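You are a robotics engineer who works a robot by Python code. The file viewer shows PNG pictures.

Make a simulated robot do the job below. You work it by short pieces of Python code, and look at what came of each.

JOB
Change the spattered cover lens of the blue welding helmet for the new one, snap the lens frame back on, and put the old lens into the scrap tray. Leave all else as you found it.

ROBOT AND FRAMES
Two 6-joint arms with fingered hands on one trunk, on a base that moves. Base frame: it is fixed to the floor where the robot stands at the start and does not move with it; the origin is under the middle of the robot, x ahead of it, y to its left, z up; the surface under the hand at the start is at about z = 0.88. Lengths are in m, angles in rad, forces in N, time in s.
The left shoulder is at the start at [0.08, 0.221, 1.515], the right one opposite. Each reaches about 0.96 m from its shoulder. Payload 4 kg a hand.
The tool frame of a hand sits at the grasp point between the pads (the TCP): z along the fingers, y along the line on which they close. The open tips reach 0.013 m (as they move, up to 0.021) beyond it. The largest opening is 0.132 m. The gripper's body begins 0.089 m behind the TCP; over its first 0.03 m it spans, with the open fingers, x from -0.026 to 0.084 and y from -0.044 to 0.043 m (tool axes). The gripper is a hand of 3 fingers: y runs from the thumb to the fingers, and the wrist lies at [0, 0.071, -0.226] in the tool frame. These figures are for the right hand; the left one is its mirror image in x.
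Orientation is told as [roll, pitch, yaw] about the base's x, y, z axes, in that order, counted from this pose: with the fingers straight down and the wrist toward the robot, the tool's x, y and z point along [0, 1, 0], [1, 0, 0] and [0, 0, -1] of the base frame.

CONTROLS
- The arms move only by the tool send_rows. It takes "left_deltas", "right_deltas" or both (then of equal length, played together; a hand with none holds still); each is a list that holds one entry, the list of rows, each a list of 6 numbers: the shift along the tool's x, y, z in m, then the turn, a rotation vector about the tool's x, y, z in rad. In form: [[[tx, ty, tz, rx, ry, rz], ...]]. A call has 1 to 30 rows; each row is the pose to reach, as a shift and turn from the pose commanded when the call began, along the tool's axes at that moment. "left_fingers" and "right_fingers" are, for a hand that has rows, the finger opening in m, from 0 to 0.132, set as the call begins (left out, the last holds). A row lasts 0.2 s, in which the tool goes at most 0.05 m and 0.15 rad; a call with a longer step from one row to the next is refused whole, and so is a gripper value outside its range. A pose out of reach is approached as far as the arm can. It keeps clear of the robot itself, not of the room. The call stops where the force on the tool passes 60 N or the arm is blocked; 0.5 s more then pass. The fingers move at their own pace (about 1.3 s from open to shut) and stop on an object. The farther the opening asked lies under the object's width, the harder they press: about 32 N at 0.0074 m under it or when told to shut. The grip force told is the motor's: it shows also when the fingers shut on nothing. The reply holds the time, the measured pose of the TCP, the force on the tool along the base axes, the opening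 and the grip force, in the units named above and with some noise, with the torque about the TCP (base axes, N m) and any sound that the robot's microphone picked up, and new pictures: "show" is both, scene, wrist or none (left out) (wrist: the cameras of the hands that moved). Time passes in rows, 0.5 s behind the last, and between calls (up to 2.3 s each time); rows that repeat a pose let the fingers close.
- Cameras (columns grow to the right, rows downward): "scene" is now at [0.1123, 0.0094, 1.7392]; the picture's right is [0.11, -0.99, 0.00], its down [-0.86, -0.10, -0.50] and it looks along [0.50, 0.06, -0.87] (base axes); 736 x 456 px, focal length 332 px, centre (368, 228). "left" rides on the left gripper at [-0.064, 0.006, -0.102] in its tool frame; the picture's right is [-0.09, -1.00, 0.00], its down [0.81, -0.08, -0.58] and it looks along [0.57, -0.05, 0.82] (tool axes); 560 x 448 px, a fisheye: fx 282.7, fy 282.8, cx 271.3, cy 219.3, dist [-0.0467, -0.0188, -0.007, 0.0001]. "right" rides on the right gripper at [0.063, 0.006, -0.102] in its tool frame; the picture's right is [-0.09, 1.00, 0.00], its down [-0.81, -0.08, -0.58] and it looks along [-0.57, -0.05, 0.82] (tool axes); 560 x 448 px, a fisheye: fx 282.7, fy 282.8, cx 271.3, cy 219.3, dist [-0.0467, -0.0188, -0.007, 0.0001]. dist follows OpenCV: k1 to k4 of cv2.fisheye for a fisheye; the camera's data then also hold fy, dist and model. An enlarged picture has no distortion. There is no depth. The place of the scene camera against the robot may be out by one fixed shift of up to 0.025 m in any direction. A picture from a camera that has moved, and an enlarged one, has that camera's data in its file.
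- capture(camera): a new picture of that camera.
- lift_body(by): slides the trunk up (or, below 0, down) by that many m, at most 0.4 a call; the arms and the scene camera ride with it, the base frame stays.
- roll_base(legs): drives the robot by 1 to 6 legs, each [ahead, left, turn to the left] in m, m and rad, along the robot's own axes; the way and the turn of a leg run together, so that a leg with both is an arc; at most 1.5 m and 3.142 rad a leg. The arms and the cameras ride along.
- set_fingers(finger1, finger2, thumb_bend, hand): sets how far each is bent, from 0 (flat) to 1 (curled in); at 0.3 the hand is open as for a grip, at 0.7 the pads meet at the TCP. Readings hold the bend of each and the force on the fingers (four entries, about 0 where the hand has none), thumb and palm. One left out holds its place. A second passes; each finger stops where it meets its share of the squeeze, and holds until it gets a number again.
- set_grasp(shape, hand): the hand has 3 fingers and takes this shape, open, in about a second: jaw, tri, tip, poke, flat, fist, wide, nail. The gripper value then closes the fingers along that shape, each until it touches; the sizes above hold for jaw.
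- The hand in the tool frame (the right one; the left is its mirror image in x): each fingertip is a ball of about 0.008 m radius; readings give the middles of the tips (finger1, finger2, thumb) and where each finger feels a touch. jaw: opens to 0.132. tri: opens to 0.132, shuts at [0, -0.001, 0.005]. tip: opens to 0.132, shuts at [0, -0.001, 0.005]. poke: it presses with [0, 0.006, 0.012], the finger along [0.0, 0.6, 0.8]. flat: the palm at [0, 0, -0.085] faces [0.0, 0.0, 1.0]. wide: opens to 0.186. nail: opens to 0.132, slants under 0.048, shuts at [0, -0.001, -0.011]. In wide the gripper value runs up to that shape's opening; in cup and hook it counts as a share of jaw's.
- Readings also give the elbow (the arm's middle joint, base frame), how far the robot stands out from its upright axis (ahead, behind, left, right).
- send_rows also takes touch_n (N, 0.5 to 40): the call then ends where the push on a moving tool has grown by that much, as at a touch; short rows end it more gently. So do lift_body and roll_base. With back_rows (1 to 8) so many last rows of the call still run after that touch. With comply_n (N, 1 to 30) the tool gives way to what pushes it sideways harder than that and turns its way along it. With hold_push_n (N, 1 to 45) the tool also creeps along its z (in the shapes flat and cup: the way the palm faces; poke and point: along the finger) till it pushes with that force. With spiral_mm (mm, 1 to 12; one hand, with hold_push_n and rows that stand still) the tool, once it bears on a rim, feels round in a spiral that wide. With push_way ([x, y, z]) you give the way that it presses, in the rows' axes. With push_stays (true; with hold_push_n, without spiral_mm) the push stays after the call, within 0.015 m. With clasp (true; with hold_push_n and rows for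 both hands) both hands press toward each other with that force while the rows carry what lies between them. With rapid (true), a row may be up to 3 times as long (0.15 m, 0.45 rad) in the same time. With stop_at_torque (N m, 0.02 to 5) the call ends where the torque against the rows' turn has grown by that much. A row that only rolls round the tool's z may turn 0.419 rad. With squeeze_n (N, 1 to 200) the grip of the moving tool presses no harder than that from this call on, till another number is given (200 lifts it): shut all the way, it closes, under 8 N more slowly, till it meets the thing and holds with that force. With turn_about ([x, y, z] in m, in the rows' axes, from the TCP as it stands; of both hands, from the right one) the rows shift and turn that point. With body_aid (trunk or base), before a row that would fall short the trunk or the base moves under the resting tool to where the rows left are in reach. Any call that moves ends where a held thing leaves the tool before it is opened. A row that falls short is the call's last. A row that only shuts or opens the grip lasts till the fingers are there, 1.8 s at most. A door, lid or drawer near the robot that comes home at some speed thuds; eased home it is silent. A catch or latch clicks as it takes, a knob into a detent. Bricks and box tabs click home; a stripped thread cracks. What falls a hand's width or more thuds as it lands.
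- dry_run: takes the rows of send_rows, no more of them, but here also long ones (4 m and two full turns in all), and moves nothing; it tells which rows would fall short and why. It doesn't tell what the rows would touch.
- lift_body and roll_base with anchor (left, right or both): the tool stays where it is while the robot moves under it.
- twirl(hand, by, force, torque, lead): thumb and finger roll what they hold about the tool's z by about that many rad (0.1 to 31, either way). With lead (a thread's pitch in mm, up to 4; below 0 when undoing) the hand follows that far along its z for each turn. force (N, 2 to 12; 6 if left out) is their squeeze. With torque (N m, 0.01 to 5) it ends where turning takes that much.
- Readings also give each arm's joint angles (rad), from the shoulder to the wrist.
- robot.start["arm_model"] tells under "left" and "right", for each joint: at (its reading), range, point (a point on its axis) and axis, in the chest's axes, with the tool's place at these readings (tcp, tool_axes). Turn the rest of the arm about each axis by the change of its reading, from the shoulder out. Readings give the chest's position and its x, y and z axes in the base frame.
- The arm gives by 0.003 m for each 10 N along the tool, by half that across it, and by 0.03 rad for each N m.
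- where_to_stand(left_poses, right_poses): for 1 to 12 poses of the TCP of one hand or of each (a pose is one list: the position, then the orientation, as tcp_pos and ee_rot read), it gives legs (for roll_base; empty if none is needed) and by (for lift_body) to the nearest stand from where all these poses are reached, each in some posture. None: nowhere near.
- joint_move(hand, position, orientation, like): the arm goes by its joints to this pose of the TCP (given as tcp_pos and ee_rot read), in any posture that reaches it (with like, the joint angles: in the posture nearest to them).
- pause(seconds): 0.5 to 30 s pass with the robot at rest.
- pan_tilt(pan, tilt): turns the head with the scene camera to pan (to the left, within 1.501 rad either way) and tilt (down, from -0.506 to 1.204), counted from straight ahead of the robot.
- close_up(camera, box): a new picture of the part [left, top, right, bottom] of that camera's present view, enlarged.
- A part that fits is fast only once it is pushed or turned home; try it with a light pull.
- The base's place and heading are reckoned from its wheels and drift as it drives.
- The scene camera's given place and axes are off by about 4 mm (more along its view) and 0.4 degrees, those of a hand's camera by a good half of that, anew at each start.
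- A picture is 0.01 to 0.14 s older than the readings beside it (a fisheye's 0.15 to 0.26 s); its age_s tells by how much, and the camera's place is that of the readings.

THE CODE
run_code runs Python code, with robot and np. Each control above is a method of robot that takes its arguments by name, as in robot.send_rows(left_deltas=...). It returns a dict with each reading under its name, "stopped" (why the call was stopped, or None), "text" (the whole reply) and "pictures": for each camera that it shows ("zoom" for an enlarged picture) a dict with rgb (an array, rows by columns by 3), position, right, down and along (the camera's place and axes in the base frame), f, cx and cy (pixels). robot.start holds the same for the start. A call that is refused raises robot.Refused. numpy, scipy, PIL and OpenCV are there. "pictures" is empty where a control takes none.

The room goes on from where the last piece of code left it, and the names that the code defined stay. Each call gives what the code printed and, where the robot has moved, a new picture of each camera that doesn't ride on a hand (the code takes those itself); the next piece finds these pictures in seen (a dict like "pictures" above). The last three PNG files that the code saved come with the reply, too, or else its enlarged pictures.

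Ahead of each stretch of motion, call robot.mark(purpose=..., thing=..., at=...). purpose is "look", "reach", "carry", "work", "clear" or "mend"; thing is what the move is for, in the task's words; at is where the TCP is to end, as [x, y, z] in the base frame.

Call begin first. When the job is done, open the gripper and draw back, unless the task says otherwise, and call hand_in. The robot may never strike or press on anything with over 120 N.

Request:
begin()

```text
The code runs in /workdir/runs/start0.
time: 0.0
left_tcp_pos: [0.3136, 0.2216, 1.254]
left_ee_rot: [-3.141, -0.896, 3.142]
left_contact_force: [0.2, -0.9, 0.1]
left_moment: [0.0, 0.0, 0.03]
left_width: 0.1321
left_finger_force: 0.1
left_shape: jaw
left_bend: [0.3, 0.3, 0.3]
left_finger forces: [0.0, 0.0, 0.0, 0.0, 0.0, 0.0]
left_fingertips: [[-0.0117, 0.0733, 0.0051], [0.012, 0.0746, 0.0044], [-0.0004, -0.0755, 0.0046]]
left_joint angles: [0.0, -1.052, 0.0, 2.351, 0.0, 0.253, 0.0]
left_elbow: [-0.2275, 0.2222, 1.2981]
right_tcp_pos: [0.6609, -0.1587, 0.9865]
right_ee_rot: [0.002, 0.003, -0.002]
right_contact_force: [0.3, -0.4, 0.4]
right_moment: [0.01, 0.0, 0.04]
right_width: 0.1319
right_finger_force: 0.2
right_shape: jaw
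right_bend: [0.3, 0.3, 0.3]
right_finger forces: [0.0, 0.1, 0.0, 0.0, 0.0, 0.0]
right_fingertips: [[0.0118, 0.074, 0.0054], [-0.0117, 0.0742, 0.0046], [0.0, -0.0752, 0.0042]]
right_joint angles: [-0.093, 0.972, 0.0, 0.346, 0.066, -2.012, 0.099]
right_elbow: [0.4119, -0.1917, 1.3349]
trunk travel left (down, up): [-0.768, 0.072]
robot x, y, heading: [-0.0048, 0.0007, 0.001]
stands out: [0.79, 0.291, 0.293, 0.299]
chest position: [0.0021, -0.0005, 1.5151]
chest axes: [[1.0, 0.0, -0.0016], [0.0, 1.0, -0.0002], [0.0016, 0.0002, 1.0]]
head pan, tilt: [0.115, 1.044]
at 0 s; pictures: scene
```

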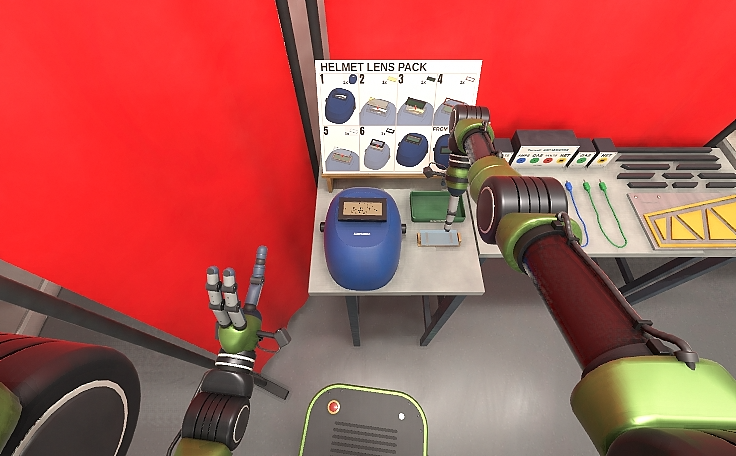

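```python
from PIL import Image
def save(p,name): Image.fromarray(np.asarray(p['rgb']).astype(np.uint8)).save(name)
r=robot.close_up(camera='scene',box=[310,55,490,180]); save(r['pictures']['zoom'],'a.png')
print({k:v for k,v in r['pictures']['zoom'].items() if k!='rgb'}, r['pictures']['zoom']['rgb'].shape)
r=robot.close_up(camera='scene',box=[310,175,490,300]); save(r['pictures']['zoom'],'b.png')
r=robot.capture(camera='right'); save(r['pictures']['right'],'c.png')
print(robot.start.keys()); print(robot.start['arm_model'])
```

```text
{'position': array([0.1123, 0.0094, 1.7392]), 'right': array([ 0.1143, -0.9935,  0.    ]), 'down': array([-0.8598, -0.0989, -0.501 ]), 'along': array([ 0.4977,  0.0572, -0.8655]), 'f': 1212.0, 'cx': 251.3, 'cy': 631.1, 'age_s': 0.05} (456, 736, 3)
dict_keys(['stopped', 'text', 'time', 'left_tcp_pos', 'left_ee_rot', 'left_contact_force', 'left_moment', 'left_width', 'left_finger_force', 'left_shape', 'left_bend', 'left_finger forces', 'left_fingertips', 'left_joint angles', 'left_elbow', 'right_tcp_pos', 'right_ee_rot', 'right_contact_force', 'right_moment', 'right_width', 'right_finger_force', 'right_shape', 'right_bend', 'right_finger forces', 'right_fingertips', 'right_joint angles', 'right_elbow', 'trunk travel left (down, up)', 'robot x, y, heading', 'stands out', 'chest position', 'chest axes', 'head pan, tilt', 'pictures', 'arm_model'])
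{'left': {'at': [0.0, -1.05208, 0.0, 2.35026, 0.0, 0.2522, 0.0], 'range': [[-1.8675, 1.8675], [-1.15192, 2.16421], [0.0, 0.0], [0.03491, 2.56563], [-2.86234, 2.86234], [-2.00713, 2.00713], [-3.00197, 3.00197]], 'point': [[0.0774, 0.2205, 0.1039], [0.0776, 0.2206, 0.0003], [-0.02, 0.2206, -0.0556], [-0.2289, 0.2206, -0.2191], [-0.1336, 0.2206, -0.2849], [0.0905, 0.2206, -0.3472], [0.1605, 0.2206, -0.3485]], 'axis': [[-0.0016, -0.0002, 1.0], [0.0, -1.0, -0.0002], [0.0, 0.0, 0.0], [0.0, -1.0, -0.0002], [-0.9635, 0.0, 0.2676], [0.0, -1.0, -0.0002], [-0.9998, 0.0, 0.0187]], 'slides': [False, False, False, False, False, False, False], 'tcp': [0.3104, 0.2206, -0.2604], 'tool_axes': [[0.0, 1.0, 0.0002], [-0.6284, -0.0002, 0.7779], [0.7779, -0.0002, 0.6284]]}, 'right': {'at': [-0.0932, 0.97302, 0.0, 0.3447, 0.06615, -2.01236, 0.09983], 'range': [[-1.8675, 1.8675], [-1.15192, 2.16421], [0.0, 0.0], [0.03491, 2.56563], [-2.86234, 2.86234], [-2.00713, 2.00713], [-3.00197, 3.00197]], 'point': [[0.0774, -0.2211, 0.1038], [0.0776, -0.2211, 0.0002], [0.1703, -0.2124, -0.063], [0.4078, -0.1903, -0.1789], [0.5039, -0.1813, -0.2429], [0.7282, -0.1603, -0.3008], [0.6833, -0.1603, -0.3545]], 'axis': [[0.0016, 0.0002, -1.0], [0.093, -0.9957, 0.0], [0.0, 0.0, 0.0], [0.093, -0.9957, 0.0], [0.9643, 0.0901, -0.2488], [0.0765, -0.995, -0.064], [-0.6412, 0.0001, -0.7674]], 'slides': [False, False, False, False, False, False, False], 'tcp': [0.6579, -0.1603, -0.5266], 'tool_axes': [[0.0001, 1.0, 0.0], [1.0, -0.0001, 0.0021], [0.0021, 0.0, -1.0]]}}
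at 0 s; pictures: a.png, b.png, c.png
```

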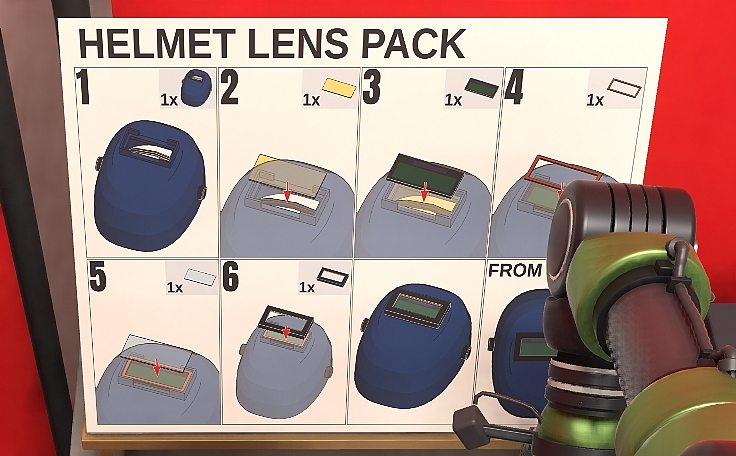

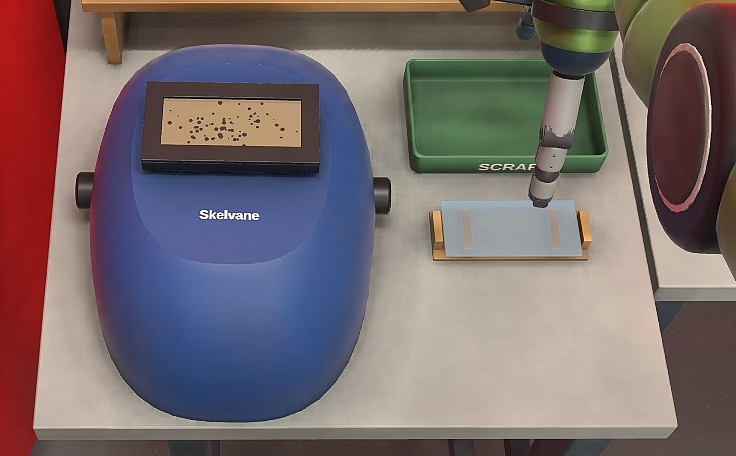

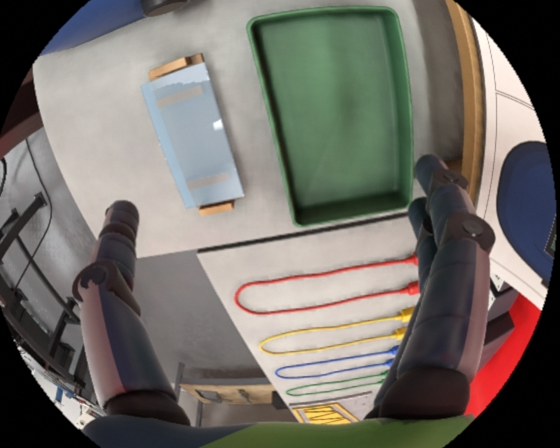

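```python
r=robot.close_up(camera='scene',box=[328,187,400,232]); save(r['pictures']['zoom'],'a.png'); zH=r['pictures']['zoom']
r=robot.close_up(camera='scene',box=[405,215,475,258]); save(r['pictures']['zoom'],'b.png'); zL=r['pictures']['zoom']
r=robot.close_up(camera='scene',box=[355,122,445,178]); save(r['pictures']['zoom'],'c.png')
for z in (zH,zL): print({k:v for k,v in z.items() if k!='rgb'})
```

```text
{'position': array([0.1123, 0.0094, 1.7392]), 'right': array([ 0.1143, -0.9935,  0.    ]), 'down': array([-0.8598, -0.0989, -0.501 ]), 'along': array([ 0.4977,  0.0572, -0.8655]), 'f': 3366.7, 'cx': 408.5, 'cy': 415.5, 'age_s': 0.05}
{'position': array([0.1123, 0.0094, 1.7392]), 'right': array([ 0.1143, -0.9935,  0.    ]), 'down': array([-0.8598, -0.0989, -0.501 ]), 'along': array([ 0.4977,  0.0572, -0.8655]), 'f': 3493.2, 'cx': -389.0, 'cy': 138.6, 'age_s': 0.05}
at 0 s; pictures: a.png, b.png, c.png
```

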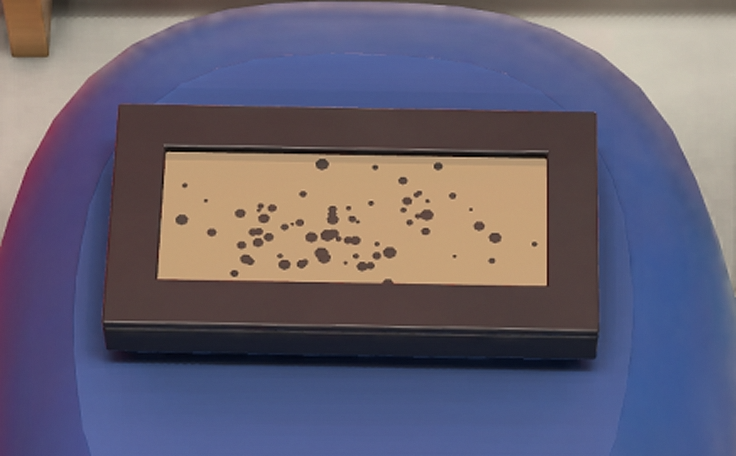

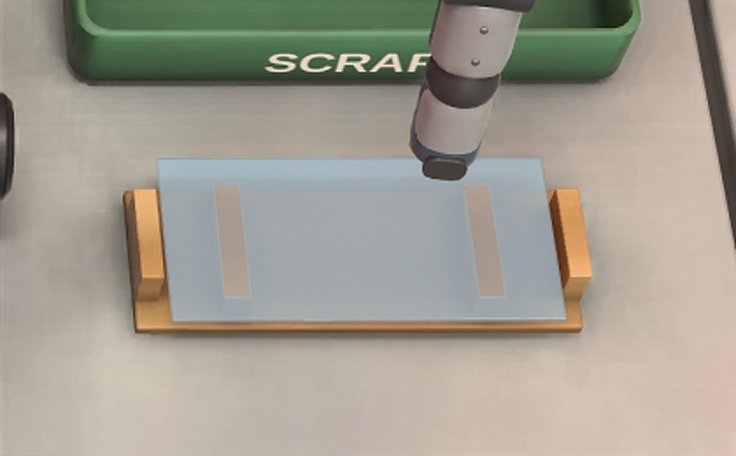

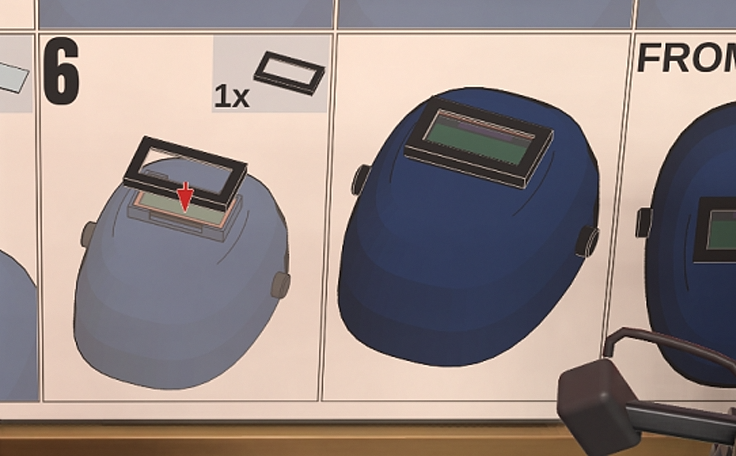

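```python
r=robot.close_up(camera='scene',box=[355,90,415,128]); save(r['pictures']['zoom'],'a.png')
r=robot.close_up(camera='scene',box=[318,135,400,175]); save(r['pictures']['zoom'],'b.png')
r=robot.close_up(camera='scene',box=[318,80,368,112]); save(r['pictures']['zoom'],'c.png')
```

```text
at 0 s; pictures: a.png, b.png, c.png
```

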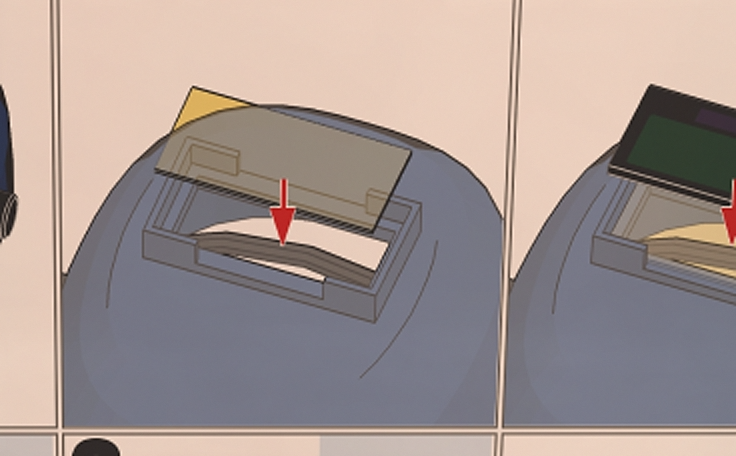

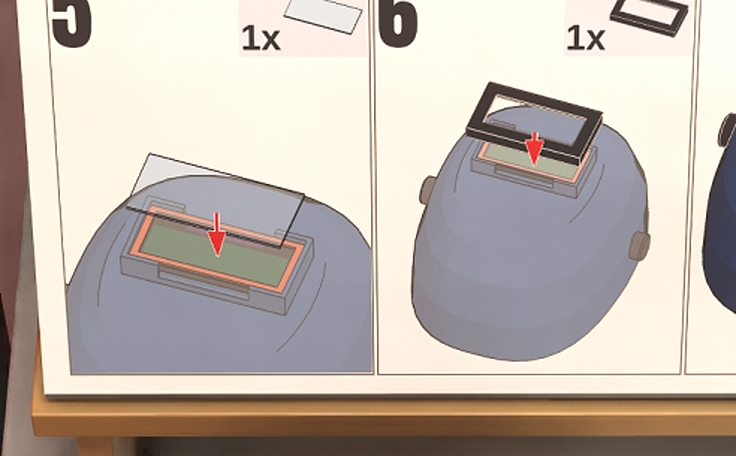

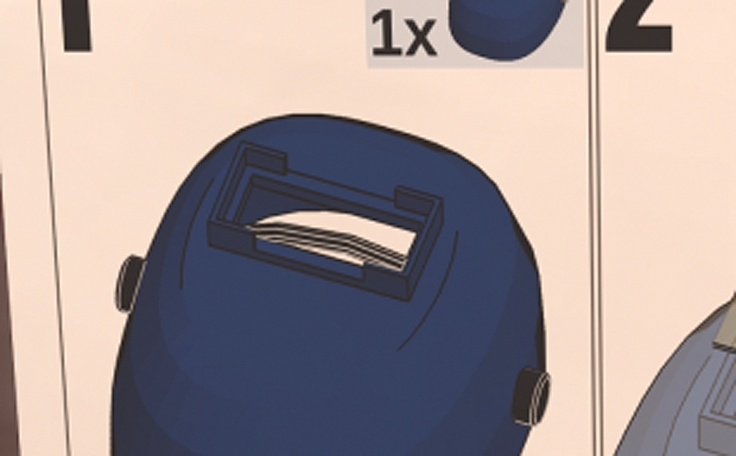

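```python
r=robot.close_up(camera='right',box=[115,40,275,230]); save(r['pictures']['zoom'],'a.png'); zRL=r['pictures']['zoom']
print({k:v for k,v in zRL.items() if k!='rgb'}, zRL['rgb'].shape)
r=robot.close_up(camera='right',box=[440,40,560,320]); save(r['pictures']['zoom'],'b.png')
r=robot.capture(camera='left'); save(r['pictures']['left'],'c.png'); pL0=r['pictures']['left']
print({k:v for k,v in pL0.items() if k!='rgb'})
```

```text
{'position': array([ 0.6673, -0.0966,  1.0874]), 'right': array([ 9.957e-01, -9.310e-02, -3.000e-04]), 'down': array([-0.076 , -0.8146,  0.5751]), 'along': array([-0.0537, -0.5725, -0.8181]), 'f': 578.5, 'cx': 508.7, 'cy': 534.9, 'age_s': 0.201} (560, 560, 3)
{'position': array([0.2307, 0.1577, 1.1959]), 'right': array([ 0.6235, -0.0917, -0.7764]), 'down': array([-0.4015,  0.8146, -0.4186]), 'along': array([0.6709, 0.5727, 0.4711]), 'f': 282.7, 'cx': 271.3, 'cy': 219.3, 'fy': 282.8, 'dist': array([-0.0467, -0.0188, -0.007 ,  0.0001]), 'model': 'fisheye', 'age_s': 0.232}
at 0 s; pictures: a.png, b.png, c.png
```

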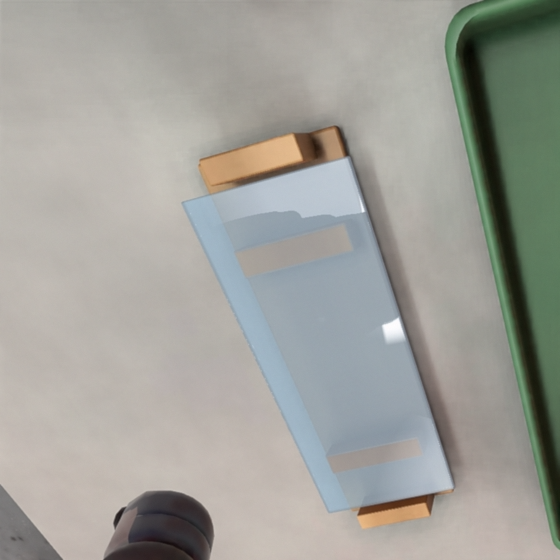

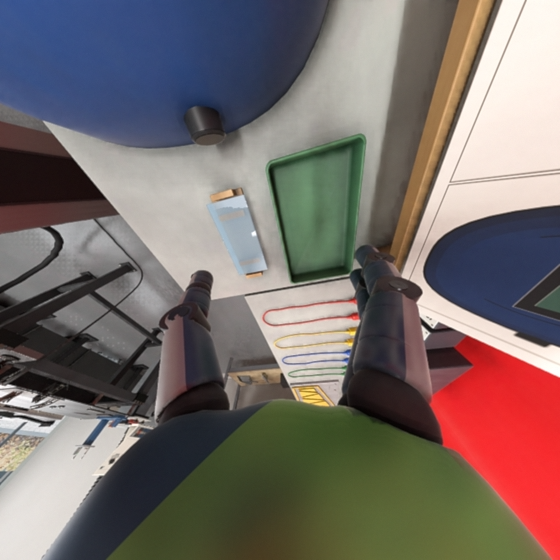

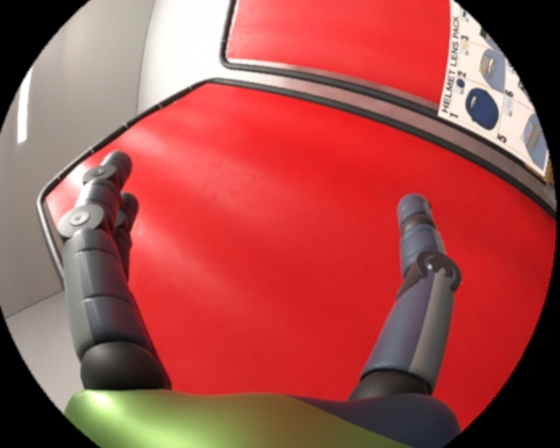

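```python
import cv2
from scipy.spatial.transform import Rotation as Rot
from scipy.optimize import least_squares
np.set_printoptions(precision=4,suppress=True,linewidth=150)
def ray(p,uv):
    u,v=uv
    if p.get('model')=='fisheye':
        K=np.array([[p['f'],0,p['cx']],[0,p['fy'],p['cy']],[0,0,1.]])
        x,y=cv2.fisheye.undistortPoints(np.array([[[u,v]]],float),K,np.array(p['dist'],float))[0,0]
    else: x,y=(u-p['cx'])/p['f'],(v-p['cy'])/p['f']
    d=x*np.array(p['right'])+y*np.array(p['down'])+np.array(p['along'])
    return np.array(p['position'],float),d/np.linalg.norm(d)
def proj(p,X,off=0):
    d=np.asarray(X,float)-np.array(p['position'])-off
    c=np.array([d@p['right'],d@p['down'],d@p['along']])
    if p.get('model')=='fisheye':
        r=np.hypot(c[0],c[1]); th=np.arctan2(r,c[2]); k=p['dist']
        td=th*(1+k[0]*th**2+k[1]*th**4+k[2]*th**6+k[3]*th**8)
        return np.array([p['cx']+p['f']*td*c[0]/r,p['cy']+p['fy']*td*c[1]/r])
    return np.array([p['cx']+p['f']*c[0]/c[2],p['cy']+p['f']*c[1]/c[2]])
def onz(p,uv,z,off=0):
    o,d=ray(p,uv); o=o+off; return o+d*(z-o[2])/d[2]
def tri(rs):
    A=np.zeros((3,3));b=np.zeros(3)
    for o,d in rs:
        M=np.eye(3)-np.outer(d,d);A+=M;b+=M@o
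    X=np.linalg.solve(A,b)
    return X,[float(np.linalg.norm(np.cross(X-o,d))) for o,d in rs]
sL=[(158,159),(542,158),(567,320),(172,321)]
rL=[(350,156),(455,488),(329,512),(182,202)]
for a,b in zip(sL,rL): print(tri([ray(zL,a),ray(zRL,b)]))
for z in (0.89,0.90,0.91):
    print(z); P=np.array([onz(zL,a,z) for a in sL]); Q=np.array([onz(zRL,a,z) for a in rL])
    print(np.c_[P,Q]); print([round(np.linalg.norm(P[i]-P[(i+1)%4]),4) for i in range(4)],[round(np.linalg.norm(Q[i]-Q[(i+1)%4]),4) for i in range(4)])
R0=np.array([[0,1,0],[1,0,0],[0,0,-1.]]).T
def Rof(rpy): return Rot.from_euler('xyz',rpy).as_matrix()@R0
def rpyof(R): return Rot.from_matrix(R@R0.T).as_euler('xyz')
s=robot.start
print(Rof(s['left_ee_rot']).T)
for h in ('left','right'):
    R=Rof(s[h+'_ee_rot'])
    for t in s[h+'_fingertips']:
        X=np.array(s[h+'_tcp_pos'])+R@np.array(t); print(h,X,proj(s['pictures']['scene'],X),proj(zL,X))
r=robot.close_up(camera='scene',box=[195,235,285,291]); save(r['pictures']['zoom'],'a.png'); zF=r['pictures']['zoom']
R=Rof(s['left_ee_rot'])
for t in s['left_fingertips']: print(proj(zF,np.array(s['left_tcp_pos'])+R@np.array(t)))
```

```text
(array([ 0.619 , -0.0939,  0.8764]), [0.0050626910010449925, 0.005062691001045056])
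(array([ 0.6321, -0.2033,  0.8858]), [0.008722587173732308, 0.008722587173732378])
(array([ 0.58  , -0.2091,  0.8867]), [0.008663642165851651, 0.008663642165851547])
(array([ 0.5654, -0.0999,  0.8814]), [0.005866172905373817, 0.00586617290537377])
0.89
[[ 0.6116 -0.0874  0.89    0.6215 -0.0988  0.89  ]
 [ 0.6242 -0.1942  0.89    0.6353 -0.2102  0.89  ]
 [ 0.5736 -0.2     0.89    0.5828 -0.2167  0.89  ]
 [ 0.561  -0.093   0.89    0.569  -0.1054  0.89  ]]
[np.float64(0.1075), np.float64(0.0509), np.float64(0.1077), np.float64(0.0509)] [np.float64(0.1123), np.float64(0.053), np.float64(0.1121), np.float64(0.053)]
0.9
[[ 0.6057 -0.0862  0.9     0.6238 -0.0987  0.9   ]
 [ 0.6182 -0.1918  0.9     0.637  -0.2045  0.9   ]
 [ 0.5682 -0.1975  0.9     0.5871 -0.2106  0.9   ]
 [ 0.5557 -0.0918  0.9     0.574  -0.1049  0.9   ]]
[np.float64(0.1063), np.float64(0.0503), np.float64(0.1065), np.float64(0.0503)] [np.float64(0.1066), np.float64(0.0503), np.float64(0.1064), np.float64(0.0503)]
0.91
[[ 0.5998 -0.0851  0.91    0.6262 -0.0986  0.91  ]
 [ 0.6121 -0.1894  0.91    0.6386 -0.1987  0.91  ]
 [ 0.5628 -0.1951  0.91    0.5913 -0.2045  0.91  ]
 [ 0.5505 -0.0906  0.91    0.5789 -0.1045  0.91  ]]
[np.float64(0.105), np.float64(0.0497), np.float64(0.1052), np.float64(0.0497)] [np.float64(0.1009), np.float64(0.0476), np.float64(0.1008), np.float64(0.0476)]
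[[-0.0009  1.     -0.0004]
 [-0.6247 -0.0003  0.7808]
 [ 0.7808  0.0009  0.6247]]
left [0.2718 0.2099 1.3144] [236.8915 268.4635] [-1767.6519   564.088 ]
left [0.2704 0.2336 1.315 ] [219.7749 267.4029] [-1947.639   552.935]
left [0.3644 0.2212 1.1979] [268.437  246.3685] [-1435.94     331.7517]
right [ 0.7349 -0.147   0.9809] [446.6345 179.4354] [ 437.8692 -372.074 ]
right [ 0.7351 -0.1705  0.9817] [454.918  179.9686] [ 524.9731 -366.4667]
right [ 0.5857 -0.1585  0.9825] [451.3263 223.7327] [487.2053  93.7278]
[342.5671 272.5303]
[203.1713 263.8925]
[599.4699  92.5914]
at 0 s; pictures: a.png
```

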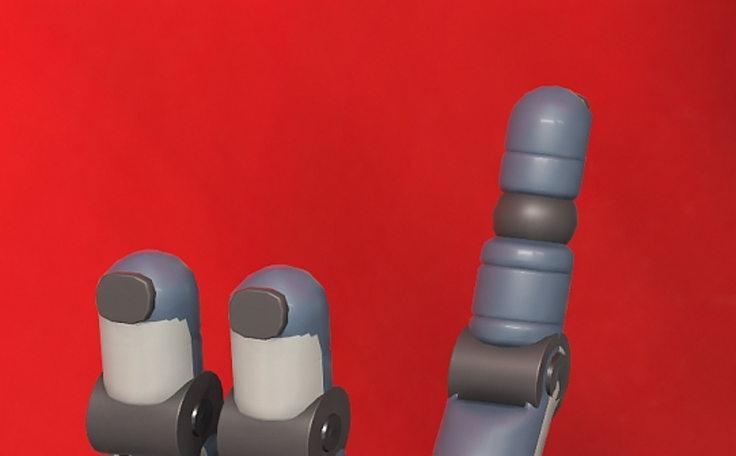

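```python
Rl=Rof(s['left_ee_rot']); Rr=Rof(s['right_ee_rot'])
tipsL=[np.array(s['left_tcp_pos'])+Rl@np.array(t) for t in s['left_fingertips']]
thR=np.array(s['right_tcp_pos'])+Rr@np.array(s['right_fingertips'][2])
obs=[(zF,tipsL[0],(280,312)),(zF,tipsL[1],(149,299)),(zF,tipsL[2],(550,126)),(zL,thR,(447,143))]
def adj(p,x):
    q=dict(p); Rm=Rot.from_rotvec(x[3:6]).as_matrix()
    q['position']=np.array(p['position'])+x[:3]
    for k in('right','down','along'): q[k]=Rm@np.array(p[k])
    return q
def res(x):
    e=[]
    for p,X,uv in obs:
        o,d=ray(adj(p,x),uv); e+=list(np.cross(X-o,d)/0.0015)
    for a,b in zip(sL,rL):
        X=onz(zRL,b,x[6]); o,d=ray(adj(zL,x),a); e+=list(np.cross(X-o,d)/0.002)
    e+=list(x[3:6]/0.007); e+=list(x[:3]/0.02)
    Q=np.array([onz(zRL,a,x[6]) for a in rL]); e.append((np.linalg.norm(Q[0]-Q[1])-0.108)/0.002)
    return e
sol=least_squares(res,np.r_[np.zeros(6),0.9]); print(sol.x,np.round(sol.fun,1)); SC=sol.x[:6]
fH=[(119,104),(597,112),(599,331),(104,321)]
wH=[(164,144),(549,150),(547,286),(157,279)]
for z in (0.98,1.0,1.02,1.04,1.06):
    for pts in (fH,wH):
        P=np.array([onz(adj(zH,SC),a,z) for a in pts]); print(z,P.mean(0),[round(float(np.linalg.norm(P[i]-P[(i+1)%4])),4) for i in range(4)], np.degrees(np.arctan2(*(P[0]-P[1]+P[3]-P[2])[[1,0]]))-90)
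P=np.array([onz(adj(zL,SC),a,sol.x[6]) for a in sL]);print(P,P.mean(0),np.degrees(np.arctan2(*(P[0]-P[1]+P[3]-P[2])[[1,0]]))-90)
r=robot.close_up(camera='right',box=[0,0,300,120]); save(r['pictures']['zoom'],'a.png'); zRK=r['pictures']['zoom']
r=robot.close_up(camera='scene',box=[300,160,500,310]); save(r['pictures']['zoom'],'b.png'); zT=r['pictures']['zoom']
```

```text
[ 0.0046 -0.008   0.0044 -0.0057 -0.0068  0.0042  0.8973] [ 0.3  0.   0.1 -0.4 -0.4 -0.3  0.3 -0.   0.1 -1.2  0.1 -0.7  0.2  0.1  0.1  0.3  0.   0.2  0.4  0.1  0.2  0.5  0.2  0.2 -0.8 -1.   0.6  0.2 -0.4
  0.2  0.1]
0.98 [0.6236 0.0716 0.98  ] [0.1328, 0.0716, 0.1323, 0.0711] 5.783275671330983
0.98 [0.6239 0.0718 0.98  ] [0.1062, 0.0445, 0.105, 0.0442] 5.899234051071545
1.0 [0.6104 0.0698 1.    ] [0.1294, 0.0697, 0.1288, 0.0692] 5.783275671330983
1.0 [0.6106 0.0699 1.    ] [0.1034, 0.0434, 0.1023, 0.0431] 5.899234051071559
1.02 [0.5971 0.0679 1.02  ] [0.1259, 0.0679, 0.1253, 0.0674] 5.783275671330998
1.02 [0.5974 0.0681 1.02  ] [0.1007, 0.0422, 0.0995, 0.0419] 5.899234051071559
1.04 [0.5838 0.0661 1.04  ] [0.1224, 0.066, 0.1219, 0.0655] 5.783275671330998
1.04 [0.5841 0.0662 1.04  ] [0.0979, 0.041, 0.0968, 0.0408] 5.899234051071616
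1.06 [0.5705 0.0642 1.06  ] [0.1189, 0.0641, 0.1184, 0.0637] 5.783275671330941
1.06 [0.5708 0.0644 1.06  ] [0.0951, 0.0399, 0.094, 0.0396] 5.899234051071531
[[ 0.6229 -0.0982  0.8973]
 [ 0.6364 -0.2052  0.8973]
 [ 0.5856 -0.2112  0.8973]
 [ 0.5722 -0.104   0.8973]] [ 0.6043 -0.1547  0.8973] 7.174817671139209
at 0 s; pictures: a.png, b.png
```

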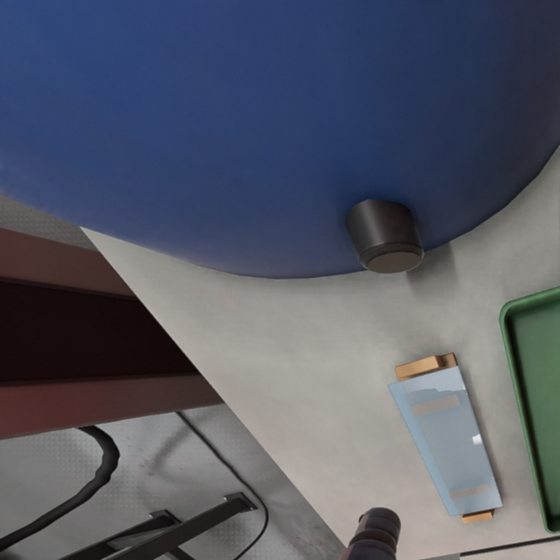

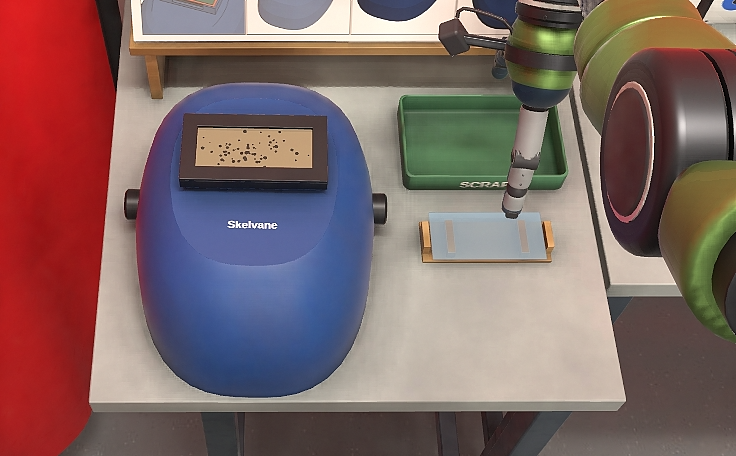

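```python
zTa=adj(zT,SC)
print('table near corners',onz(zTa,(90,403),0.88),onz(zTa,(626,402),0.88))
print('tray rim', [onz(zTa,a,0.905) for a in [(398,95),(553,95),(568,177),(402,177)]])
print('tray foot', [onz(zTa,a,0.88) for a in [(404,190),(564,190)]])
print('knob', tri([ray(zTa,(385,208)),ray(zRK,(393,261))]))
print('board foot',onz(zTa,(157,98),0.88))
for z in (0.92,0.94,0.96): print('knobs',z,onz(zTa,(126,204),z),onz(zTa,(385,208),z))
print('chin',onz(zTa,(250,396),0.88),onz(zTa,(250,396),0.91),'logo',onz(zTa,(252,225),1.01))
pR0=robot.capture(camera='right')['pictures']['right']
print('tray corners', tri([ray(zTa,(400,97)),ray(pR0,(395,9))]),tri([ray(zTa,(404,175)),ray(pR0,(250,22))]),tri([ray(zTa,(566,175)),ray(pR0,(297,224))]))
AM=s['arm_model']
def fk(h,q,chest=np.array([0.0021,-0.0005,1.5151]),links=False):
    m=AM[h]; R=np.eye(3); t=np.zeros(3); pts=[]
    for i in range(7):
        a=np.array(m['axis'][i]); p=np.array(m['point'][i]); pts.append(R@p+t+chest)
        if np.linalg.norm(a)<.5: continue
        Ri=Rot.from_rotvec(a/np.linalg.norm(a)*(q[i]-m['at'][i])).as_matrix()
        t=t+R@(p-Ri@p); R=R@Ri
    P=R@np.array(m['tcp'])+t+chest; RR=R@np.array(m['tool_axes']).T
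    return (P,RR,pts) if links else (P,RR)
IDX=[0,1,3,4,5,6]
def ik(h,P,R,q0,chest=np.array([0.0021,-0.0005,1.5151]),lim=True):
    rg=np.array(AM[h]['range'])[IDX]
    def f(x):
        q=np.zeros(7);q[IDX]=x; p,r=fk(h,q,chest)
        return np.r_[p-P,0.2*Rot.from_matrix(r@R.T).as_rotvec()]
    x0=np.array(q0,float)[IDX]
    if lim: o=least_squares(f,np.clip(x0,rg[:,0]+1e-3,rg[:,1]-1e-3),bounds=(rg[:,0],rg[:,1]))
    else: o=least_squares(f,x0)
    q=np.zeros(7);q[IDX]=o.x
    return q,float(np.linalg.norm(o.fun))
for dz,dx in ((0,0),(0.07,0),(0.07,-0.05),(0.07,-0.1)):
    ch=np.array([0.0021+dx,-0.0005,1.5151+dz]); print('dz,dx',dz,dx)
    for h,P in (('left',[0.59,0.067,1.03]),('left',[0.59,0.067,1.07]),('right',[0.59,0.067,1.03]),('right',[0.59,0.067,1.07]),('right',[0.604,-0.155,0.89]),('right',[0.70,-0.14,0.91])):
        q,e=ik(h,np.array(P),Rof([0,0,0.1]),[0,0.8,0,0.7,0,-2,0],ch,lim=False); print(h,P,q,round(e,4))
```

```text
table near corners [0.4003 0.1913 0.88  ] [ 0.4589 -0.2828  0.88  ]
tray rim [array([ 0.7548, -0.0601,  0.905 ]), array([ 0.7746, -0.219 ,  0.905 ]), array([ 0.6755, -0.2314,  0.905 ]), array([ 0.6555, -0.0695,  0.905 ])]
tray foot [array([ 0.6564, -0.0744,  0.88  ]), array([ 0.6761, -0.2339,  0.88  ])]
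knob (array([ 0.6084, -0.0546,  0.9211]), [0.0006312362831595483, 0.0006312362831595689])
board foot [0.7385 0.191  0.88  ]
knobs 0.92 [0.5837 0.1895 0.92  ] [ 0.6093 -0.0541  0.92  ]
knobs 0.94 [0.5724 0.185  0.94  ] [ 0.5973 -0.0528  0.94  ]
knobs 0.96 [0.561  0.1804 0.96  ] [ 0.5854 -0.0514  0.96  ]
chin [0.4239 0.051  0.88  ] [0.4133 0.0493 0.91  ] logo [0.5255 0.061  1.01  ]
tray corners (array([ 0.7528, -0.0622,  0.9049]), [0.00024487418483758015, 0.0002448741848374476]) (array([ 0.6568, -0.0735,  0.9059]), [0.0023182240683691565, 0.0023182240683692346]) (array([ 0.6753, -0.2285,  0.9082]), [0.0001579874026543457, 0.00015798740265425903])
dz,dx 0 0
left [0.59, 0.067, 1.03] [-0.2466  0.6406  0.      1.0908  0.3209 -2.3751  0.5046] 0.0
left [0.59, 0.067, 1.07] [-0.2465  0.6545  0.      1.1833  0.3619 -2.4755  0.5588] 0.0
right [0.59, 0.067, 1.03] [-0.4712  0.8663  0.      0.6789  0.291  -2.19    0.4613] 0.0
right [0.59, 0.067, 1.07] [-0.4712  0.8519  0.      0.8229  0.3228 -2.3136  0.5117] 0.0
right [0.604, -0.155, 0.89] [-0.1233  0.8374  0.      0.301   0.0156 -1.8379  0.0218] 0.0
right [0.7, -0.14, 0.91] [-0.1279  0.9536  0.      0.2116  0.0182 -1.6883  0.0248] 0.0478
dz,dx 0.07 0
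left [0.59, 0.067, 1.03] [-0.2466  0.6556  0.      0.8604  0.268  -2.1688  0.423 ] 0.0
left [0.59, 0.067, 1.07] [-0.2466  0.6397  0.      1.0051  0.2958 -2.2926  0.4683] 0.0
right [0.59, 0.067, 1.03] [-0.4714  0.9985  0.      0.2116  0.2457 -1.844   0.3596] 0.006
right [0.59, 0.067, 1.07] [-0.4712  0.9085  0.      0.5083  0.2689 -2.0665  0.4196] 0.0
right [0.604, -0.155, 0.89] [-0.1234  0.7908  0.      0.2116  0.0151 -1.6027  0.019 ] 0.0274
right [0.7, -0.14, 0.91] [-0.1281  0.864   0.      0.2116  0.018  -1.5154  0.0226] 0.0734
dz,dx 0.07 -0.05
left [0.59, 0.067, 1.03] [-0.2279  0.9963  0.      0.2114  0.2184 -1.8605  0.3192] 0.0035
left [0.59, 0.067, 1.07] [-0.2277  0.8739  0.      0.575   0.2438 -2.1087  0.3812] 0.0
right [0.59, 0.067, 1.03] [-0.4396  1.018   0.      0.2116  0.2227 -1.7716  0.3214] 0.0325
right [0.59, 0.067, 1.07] [-0.439   1.0704  0.      0.2116  0.2275 -1.8622  0.338 ] 0.0217
right [0.604, -0.155, 0.89] [-0.114   0.8171  0.      0.2116  0.0089 -1.5341  0.0111] 0.0546
right [0.7, -0.14, 0.91] [-0.1195  0.8834  0.      0.2116  0.0125 -1.4403  0.0153] 0.1028
dz,dx 0.07 -0.1
left [0.59, 0.067, 1.03] [-0.2124  1.0178  0.      0.2114  0.2055 -1.7777  0.2964] 0.0322
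left [0.59, 0.067, 1.07] [-0.2119  1.0701  0.      0.2114  0.2101 -1.8685  0.3117] 0.0214
right [0.59, 0.067, 1.03] [-0.4117  1.0341  0.      0.2116  0.203  -1.6934  0.2876] 0.0599
right [0.59, 0.067, 1.07] [-0.411   1.0861  0.      0.2116  0.2064 -1.781   0.3017] 0.0494
right [0.604, -0.155, 0.89] [-0.1058  0.8399  0.      0.2116  0.0037 -1.4629  0.0044] 0.0829
right [0.7, -0.14, 0.91] [-0.1119  0.9003  0.      0.2116  0.0077 -1.3663  0.0091] 0.1334
at 0 s; pictures: none, as the robot has not moved
```

```python
def allik(h,P,R,ch=np.array([0.0021,-0.0005,1.5151])):
    out=[]
    for q5 in (-2.5,-1.2,0,1.2,2.5):
        for q6 in (-1.3,1.3):
            for q7 in (-2.6,0,2.6):
                q,e=ik(h,np.array(P,float),R,[0,0.5,0,1.0,q5,q6,q7],ch)
                if e<0.001 and not any(np.abs(q-o).max()<0.05 for o in out): out.append(q)
    return out
for h,P in (('left',[0.59,0.067,1.03]),('left',[0.59,0.067,1.13]),('right',[0.59,0.067,1.03]),('right',[0.59,0.067,1.13]),('right',[0.604,-0.155,0.89]),('right',[0.70,-0.14,0.92]),('left',[0.604,-0.155,0.89]),('left',[0.70,-0.14,0.92])):
    for yaw in (0.1,0.1+np.pi):
        print(h,P,round(yaw,2),allik(h,P,Rof([0,0,yaw])))
```

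```text
left [0.59, 0.067, 1.03] 0.1 []
left [0.59, 0.067, 1.03] 3.24 [array([-0.3493,  0.268 ,  0.    ,  1.681 , -0.2922, -1.3143, -2.7111]), array([-0.3493,  0.2681,  0.    ,  1.6807,  2.8494,  1.314 ,  0.4306])]
left [0.59, 0.067, 1.13] 0.1 []
left [0.59, 0.067, 1.13] 3.24 [array([-0.3492,  0.372 ,  0.    ,  1.843 , -0.2823, -1.5694, -2.787 ]), array([-0.3491,  0.372 ,  0.    ,  1.8426,  2.8593,  1.5691,  0.3548])]
right [0.59, 0.067, 1.03] 0.1 []
right [0.59, 0.067, 1.03] 3.24 [array([-0.5697,  0.4109,  0.    ,  1.4701, -0.3105, -1.255 , -2.6711]), array([-0.5698,  0.4108,  0.    ,  1.47  ,  2.8312,  1.2548,  0.4706])]
right [0.59, 0.067, 1.13] 0.1 []
right [0.59, 0.067, 1.13] 3.24 [array([-0.5696,  0.4987,  0.    ,  1.6363, -0.2953, -1.4974, -2.7482]), array([-0.5697,  0.4986,  0.    ,  1.6362,  2.8463,  1.4973,  0.3934])]
right [0.604, -0.155, 0.89] 0.1 [array([-0.1233,  0.8374,  0.    ,  0.301 ,  0.0156, -1.8379,  0.0218])]
right [0.604, -0.155, 0.89] 3.24 []
right [0.7, -0.14, 0.92] 0.1 []
right [0.7, -0.14, 0.92] 3.24 []
left [0.604, -0.155, 0.89] 0.1 []
left [0.604, -0.155, 0.89] 3.24 [array([-0.7004,  0.7567,  0.    ,  0.461 , -0.6835, -0.8169, -1.9641]), array([-0.7003,  0.7569,  0.    ,  0.4603,  2.4577,  0.8165,  1.1779])]
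left [0.7, -0.14, 0.92] 0.1 []
left [0.7, -0.14, 0.92] 3.24 []
at 0 s; pictures: none, as the robot has not moved
```

```python
def Rzy(z,y):
    z=np.array(z,float); z/=np.linalg.norm(z); y=np.array(y,float); y=y-z*(y@z); y/=np.linalg.norm(y)
    return np.c_[np.cross(y,z),y,z]
for dx,dy in ((0.03,-0.11),(0.03,-0.13),(0.04,-0.15)):
    ch=np.array([0.0021+dx,-0.0005+dy,1.5151]); print(dx,dy)
    for nm,h,P,R,q0 in (('frame','left',[0.59,0.067,1.03],Rof([0,0,0.1+np.pi/2]),[0,.4,0,1.4,.5,-1.5,-1.5]),
                     ('frame hov','left',[0.59,0.067,1.12],Rof([0,0,0.1+np.pi/2]),[0,.4,0,1.4,.5,-1.5,-1.5]),
                     ('park','left',[0.56,0.24,1.10],Rof([0,0,0.1+np.pi/2]),[0,.4,0,1.4,.5,-1.5,-1.5]),
                     ('hold','right',[0.53,0.055,1.02],Rzy([0.1,0.45,-0.89],[-1,-0.1,0]),[-.5,.4,0,1.4,-.3,-1.2,-2.6]),
                     ('old','right',[0.59,0.067,1.03],Rof([0,0,0.1+np.pi]),[-.5,.4,0,1.4,-.3,-1.2,-2.6]),
                     ('old hov','right',[0.59,0.067,1.10],Rof([0,0,0.1+np.pi]),[-.5,.4,0,1.4,-.3,-1.2,-2.6]),
                     ('new','right',[0.604,-0.155,0.905],Rof([0,0,0.125+np.pi]),[-.5,.4,0,1.4,-.3,-1.2,-2.6]),
                     ('new hov','right',[0.604,-0.155,1.05],Rof([0,0,0.125+np.pi]),[-.5,.4,0,1.4,-.3,-1.2,-2.6]),
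                     ('tray','right',[0.715,-0.146,0.905],Rof([0,0,0.11+np.pi]),[-.5,.4,0,1.4,-.3,-1.2,-2.6])):
        q,e=ik(h,np.array(P),R,q0,ch); pts=fk(h,q,ch,True)[2]; print(' ',nm,np.round(q,2),round(e,4),'elbow',np.round(pts[3],2),'wrist',np.round(pts[5],2))
# board plane
print([onz(zTa,a,z) for a in ((130,47),(440,47)) for z in (0.92,0.94)])
```

```text
0.03 -0.11
  frame [-0.44 -0.32  0.    1.8  -0.9  -0.21 -3.  ] 0.2512 elbow [0.03 0.15 1.15] wrist [0.34 0.   1.08]
  frame hov [ 0.04  0.45  0.    1.95  0.83 -2.01 -3.  ] 0.26 elbow [0.31 0.12 1.19] wrist [0.57 0.13 1.42]
  park [ 0.42  0.43  0.    1.95  1.05 -2.01 -3.  ] 0.3153 elbow [0.28 0.19 1.19] wrist [0.52 0.3  1.41]
  hold [-0.71  0.15  0.    1.71 -0.23 -0.96 -2.28] 0.0 elbow [ 0.18 -0.27  1.15] wrist [ 0.44 -0.05  1.21]
  old [-0.76  0.54  0.    1.27 -0.43 -1.25 -2.46] 0.0 elbow [ 0.27 -0.18  1.21] wrist [0.52 0.06 1.26]
  old hov [-0.76  0.58  0.    1.4  -0.41 -1.41 -2.53] 0.0 elbow [ 0.28 -0.17  1.22] wrist [0.52 0.06 1.33]
  new [-0.38  0.2   0.    1.41 -0.2  -0.94 -2.83] 0.0 elbow [ 0.21 -0.29  1.16] wrist [ 0.53 -0.16  1.13]
  new hov [-0.38  0.25  0.    1.76 -0.17 -1.34 -2.91] 0.0 elbow [ 0.23 -0.28  1.16] wrist [ 0.53 -0.16  1.28]
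  tray [-0.32  0.56  0.    0.87 -0.2  -0.75 -2.83] 0.0 elbow [ 0.33 -0.26  1.22] wrist [ 0.64 -0.15  1.13]
0.03 -0.13
  frame [-0.36 -0.34  0.    1.77 -0.99 -0.09 -3.  ] 0.2554 elbow [0.03 0.12 1.15] wrist [0.34 0.   1.06]
  frame hov [ 0.08  0.45  0.    1.95  0.86 -2.01 -3.  ] 0.2653 elbow [0.31 0.11 1.19] wrist [0.56 0.13 1.42]
  park [ 0.47  0.44  0.    1.93  1.07 -2.01 -3.  ] 0.322 elbow [0.28 0.18 1.19] wrist [0.52 0.3  1.41]
  hold [-0.75  0.19  0.    1.66 -0.27 -0.95 -2.24] 0.0 elbow [ 0.19 -0.28  1.15] wrist [ 0.44 -0.05  1.21]
  old [-0.79  0.58  0.    1.19 -0.45 -1.23 -2.42] 0.0 elbow [ 0.28 -0.18  1.22] wrist [0.52 0.06 1.26]
  old hov [-0.79  0.62  0.    1.33 -0.43 -1.4  -2.5 ] 0.0 elbow [ 0.29 -0.17  1.23] wrist [0.52 0.06 1.33]
  new [-0.42  0.22  0.    1.38 -0.23 -0.94 -2.78] 0.0 elbow [ 0.22 -0.3   1.16] wrist [ 0.53 -0.16  1.13]
  new hov [-0.42  0.27  0.    1.74 -0.19 -1.34 -2.87] 0.0 elbow [ 0.24 -0.3   1.16] wrist [ 0.53 -0.16  1.28]
  tray [-0.35  0.58  0.    0.82 -0.23 -0.74 -2.78] 0.0 elbow [ 0.33 -0.27  1.22] wrist [ 0.64 -0.15  1.13]
0.04 -0.15
  frame [ 0.14  0.27  0.    1.68 -2.4   1.89 -1.35] 0.0 elbow [0.25 0.09 1.16] wrist [0.58 0.14 1.26]
  frame hov [ 0.13  0.43  0.    1.98  0.91 -2.01 -3.  ] 0.2686 elbow [0.31 0.1  1.19] wrist [0.56 0.13 1.42]
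  park [ 0.52  0.44  0.    1.94  1.11 -2.01 -3.  ] 0.3276 elbow [0.29 0.17 1.19] wrist [0.52 0.3  1.41]
  hold [-0.79  0.2   0.    1.64 -0.31 -0.96 -2.18] 0.0 elbow [ 0.2  -0.29  1.16] wrist [ 0.44 -0.05  1.21]
  old [-0.82  0.61  0.    1.15 -0.47 -1.23 -2.38] 0.0 elbow [ 0.29 -0.19  1.23] wrist [0.52 0.06 1.26]
  old hov [-0.82  0.64  0.    1.29 -0.45 -1.4  -2.46] 0.0 elbow [ 0.29 -0.18  1.24] wrist [0.52 0.06 1.33]
  new [-0.47  0.22  0.    1.38 -0.27 -0.95 -2.72] 0.0 elbow [ 0.23 -0.32  1.16] wrist [ 0.53 -0.16  1.13]
  new hov [-0.47  0.27  0.    1.74 -0.22 -1.35 -2.83] 0.0 elbow [ 0.24 -0.31  1.16] wrist [ 0.53 -0.16  1.28]
  tray [-0.39  0.58  0.    0.84 -0.27 -0.75 -2.73] 0.0 elbow [ 0.34 -0.28  1.22] wrist [ 0.64 -0.15  1.13]
[array([0.771 , 0.2215, 0.92  ]), array([0.7551, 0.2162, 0.94  ]), array([ 0.811 , -0.0992,  0.92  ]), array([ 0.7941, -0.0967,  0.94  ])]
at 0 s; pictures: none, as the robot has not moved
```

```python
ch=np.array([0.0021+0.03,-0.0005-0.13,1.5151])
for yaw in (0.1+np.pi/2,0.1-np.pi/2,0.1+np.pi):
    for P in ([0.59,0.067,1.03],[0.59,0.067,1.11],[0.57,0.24,1.10]):
        print(round(yaw,2),P,[np.round(q,2) for q in allik('left',P,Rof([0,0,yaw]),ch)])
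```

```text
1.67 [0.59, 0.067, 1.03] [array([ 0.1 ,  0.29,  0.  ,  1.65, -2.41,  1.85, -1.32]), array([ 0.1 ,  0.29,  0.  ,  1.65,  0.73, -1.85,  1.82])]
1.67 [0.59, 0.067, 1.11] [array([ 0.1 ,  0.36,  0.  ,  1.79, -2.35,  2.01, -1.17]), array([ 0.1 ,  0.36,  0.  ,  1.79,  0.79, -2.01,  1.97])]
1.67 [0.57, 0.24, 1.1] []
-1.47 [0.59, 0.067, 1.03] []
-1.47 [0.59, 0.067, 1.11] []
-1.47 [0.57, 0.24, 1.1] [array([ 0.17,  0.35,  0.  ,  1.78, -0.76, -1.95, -2.  ]), array([0.17, 0.35, 0.  , 1.78, 2.38, 1.95, 1.14])]
3.24 [0.59, 0.067, 1.03] [array([-0.07,  0.12,  0.  ,  1.87, -0.11, -1.31, -2.98])]
3.24 [0.59, 0.067, 1.11] [array([-0.07,  0.21,  0.  ,  2.01, -0.11, -1.54, -3.  ])]
3.24 [0.57, 0.24, 1.1] [array([ 0.35,  0.21,  0.  ,  1.98,  0.16, -1.51,  2.94])]
at 0 s; pictures: none, as the robot has not moved
```

```python
def show(r,hands=('left','right')):
    print('t',r.get('time'),'stopped',r.get('stopped'))
    for h in hands:
        if h+'_tcp_pos' in r: print(h,'pos',r[h+'_tcp_pos'],'rot',r[h+'_ee_rot'],'F',r[h+'_contact_force'],'M',r[h+'_moment'],'w',r[h+'_width'],'ff',r[h+'_finger_force'],'q',r.get(h+'_joint angles'))
    for l in r['text'].split('\n'):
        if not l.startswith(('left_','right_','time','chest axes','stands out','head pan')): print('  ',l)
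robot.mark(purpose='reach',thing='lens frame',at=[0.588,0.067,1.03])
r=robot.roll_base(legs=[[0.02,-0.13,0]]); show(r); last=r
p1=r['pictures']['scene']; print({k:v for k,v in p1.items() if k!='rgb'})
c=proj(adj(p1,SC),[0.588,0.067,1.03]); print(c)
zH1=robot.close_up(camera='scene',box=[int(c[0]-40),int(c[1]-24),int(c[0]+40),int(c[1]+26)])['pictures']['zoom']; save(zH1,'a.png')
c=proj(adj(p1,SC),[0.604,-0.155,0.897]); print(c)
zL1=robot.close_up(camera='scene',box=[int(c[0]-40),int(c[1]-24),int(c[0]+40),int(c[1]+26)])['pictures']['zoom']; save(zL1,'b.png')
zB1=robot.close_up(camera='scene',box=[380,60,490,180])['pictures']['zoom']; save(zB1,'c.png')
```

```text
t 2.1 stopped None
left pos [0.3333, 0.0945, 1.2528] rot [-3.139, -0.896, -3.141] F [0.7, 0.3, 0.1] M [0.04, -0.01, -0.02] w 0.1321 ff 0.1 q [-0.002, -1.052, 0.0, 2.351, 0.002, 0.253, -0.002]
right pos [0.6806, -0.2858, 0.987] rot [0.0, 0.003, 0.0] F [0.9, 0.7, 0.3] M [-0.01, 0.0, 0.0] w 0.1319 ff 0.1 q [-0.093, 0.97, 0.0, 0.349, 0.066, -2.016, 0.099]
   trunk travel left (down, up): [-0.768, 0.072]
   robot x, y, heading: [0.0207, -0.1313, 0.002]
   chest position: [0.0218, -0.1268, 1.5155]
{'position': array([ 0.132 , -0.1167,  1.7392]), 'right': array([ 0.1166, -0.9932,  0.0008]), 'down': array([-0.8595, -0.1013, -0.501 ]), 'along': array([ 0.4977,  0.0578, -0.8654]), 'f': 332.2, 'cx': 368.0, 'cy': 228.0, 'age_s': 0.042}
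[313.1047 210.1956]
[395.7083 238.9789]
at 2 s; pictures: scene, a.png, b.png, c.png
```

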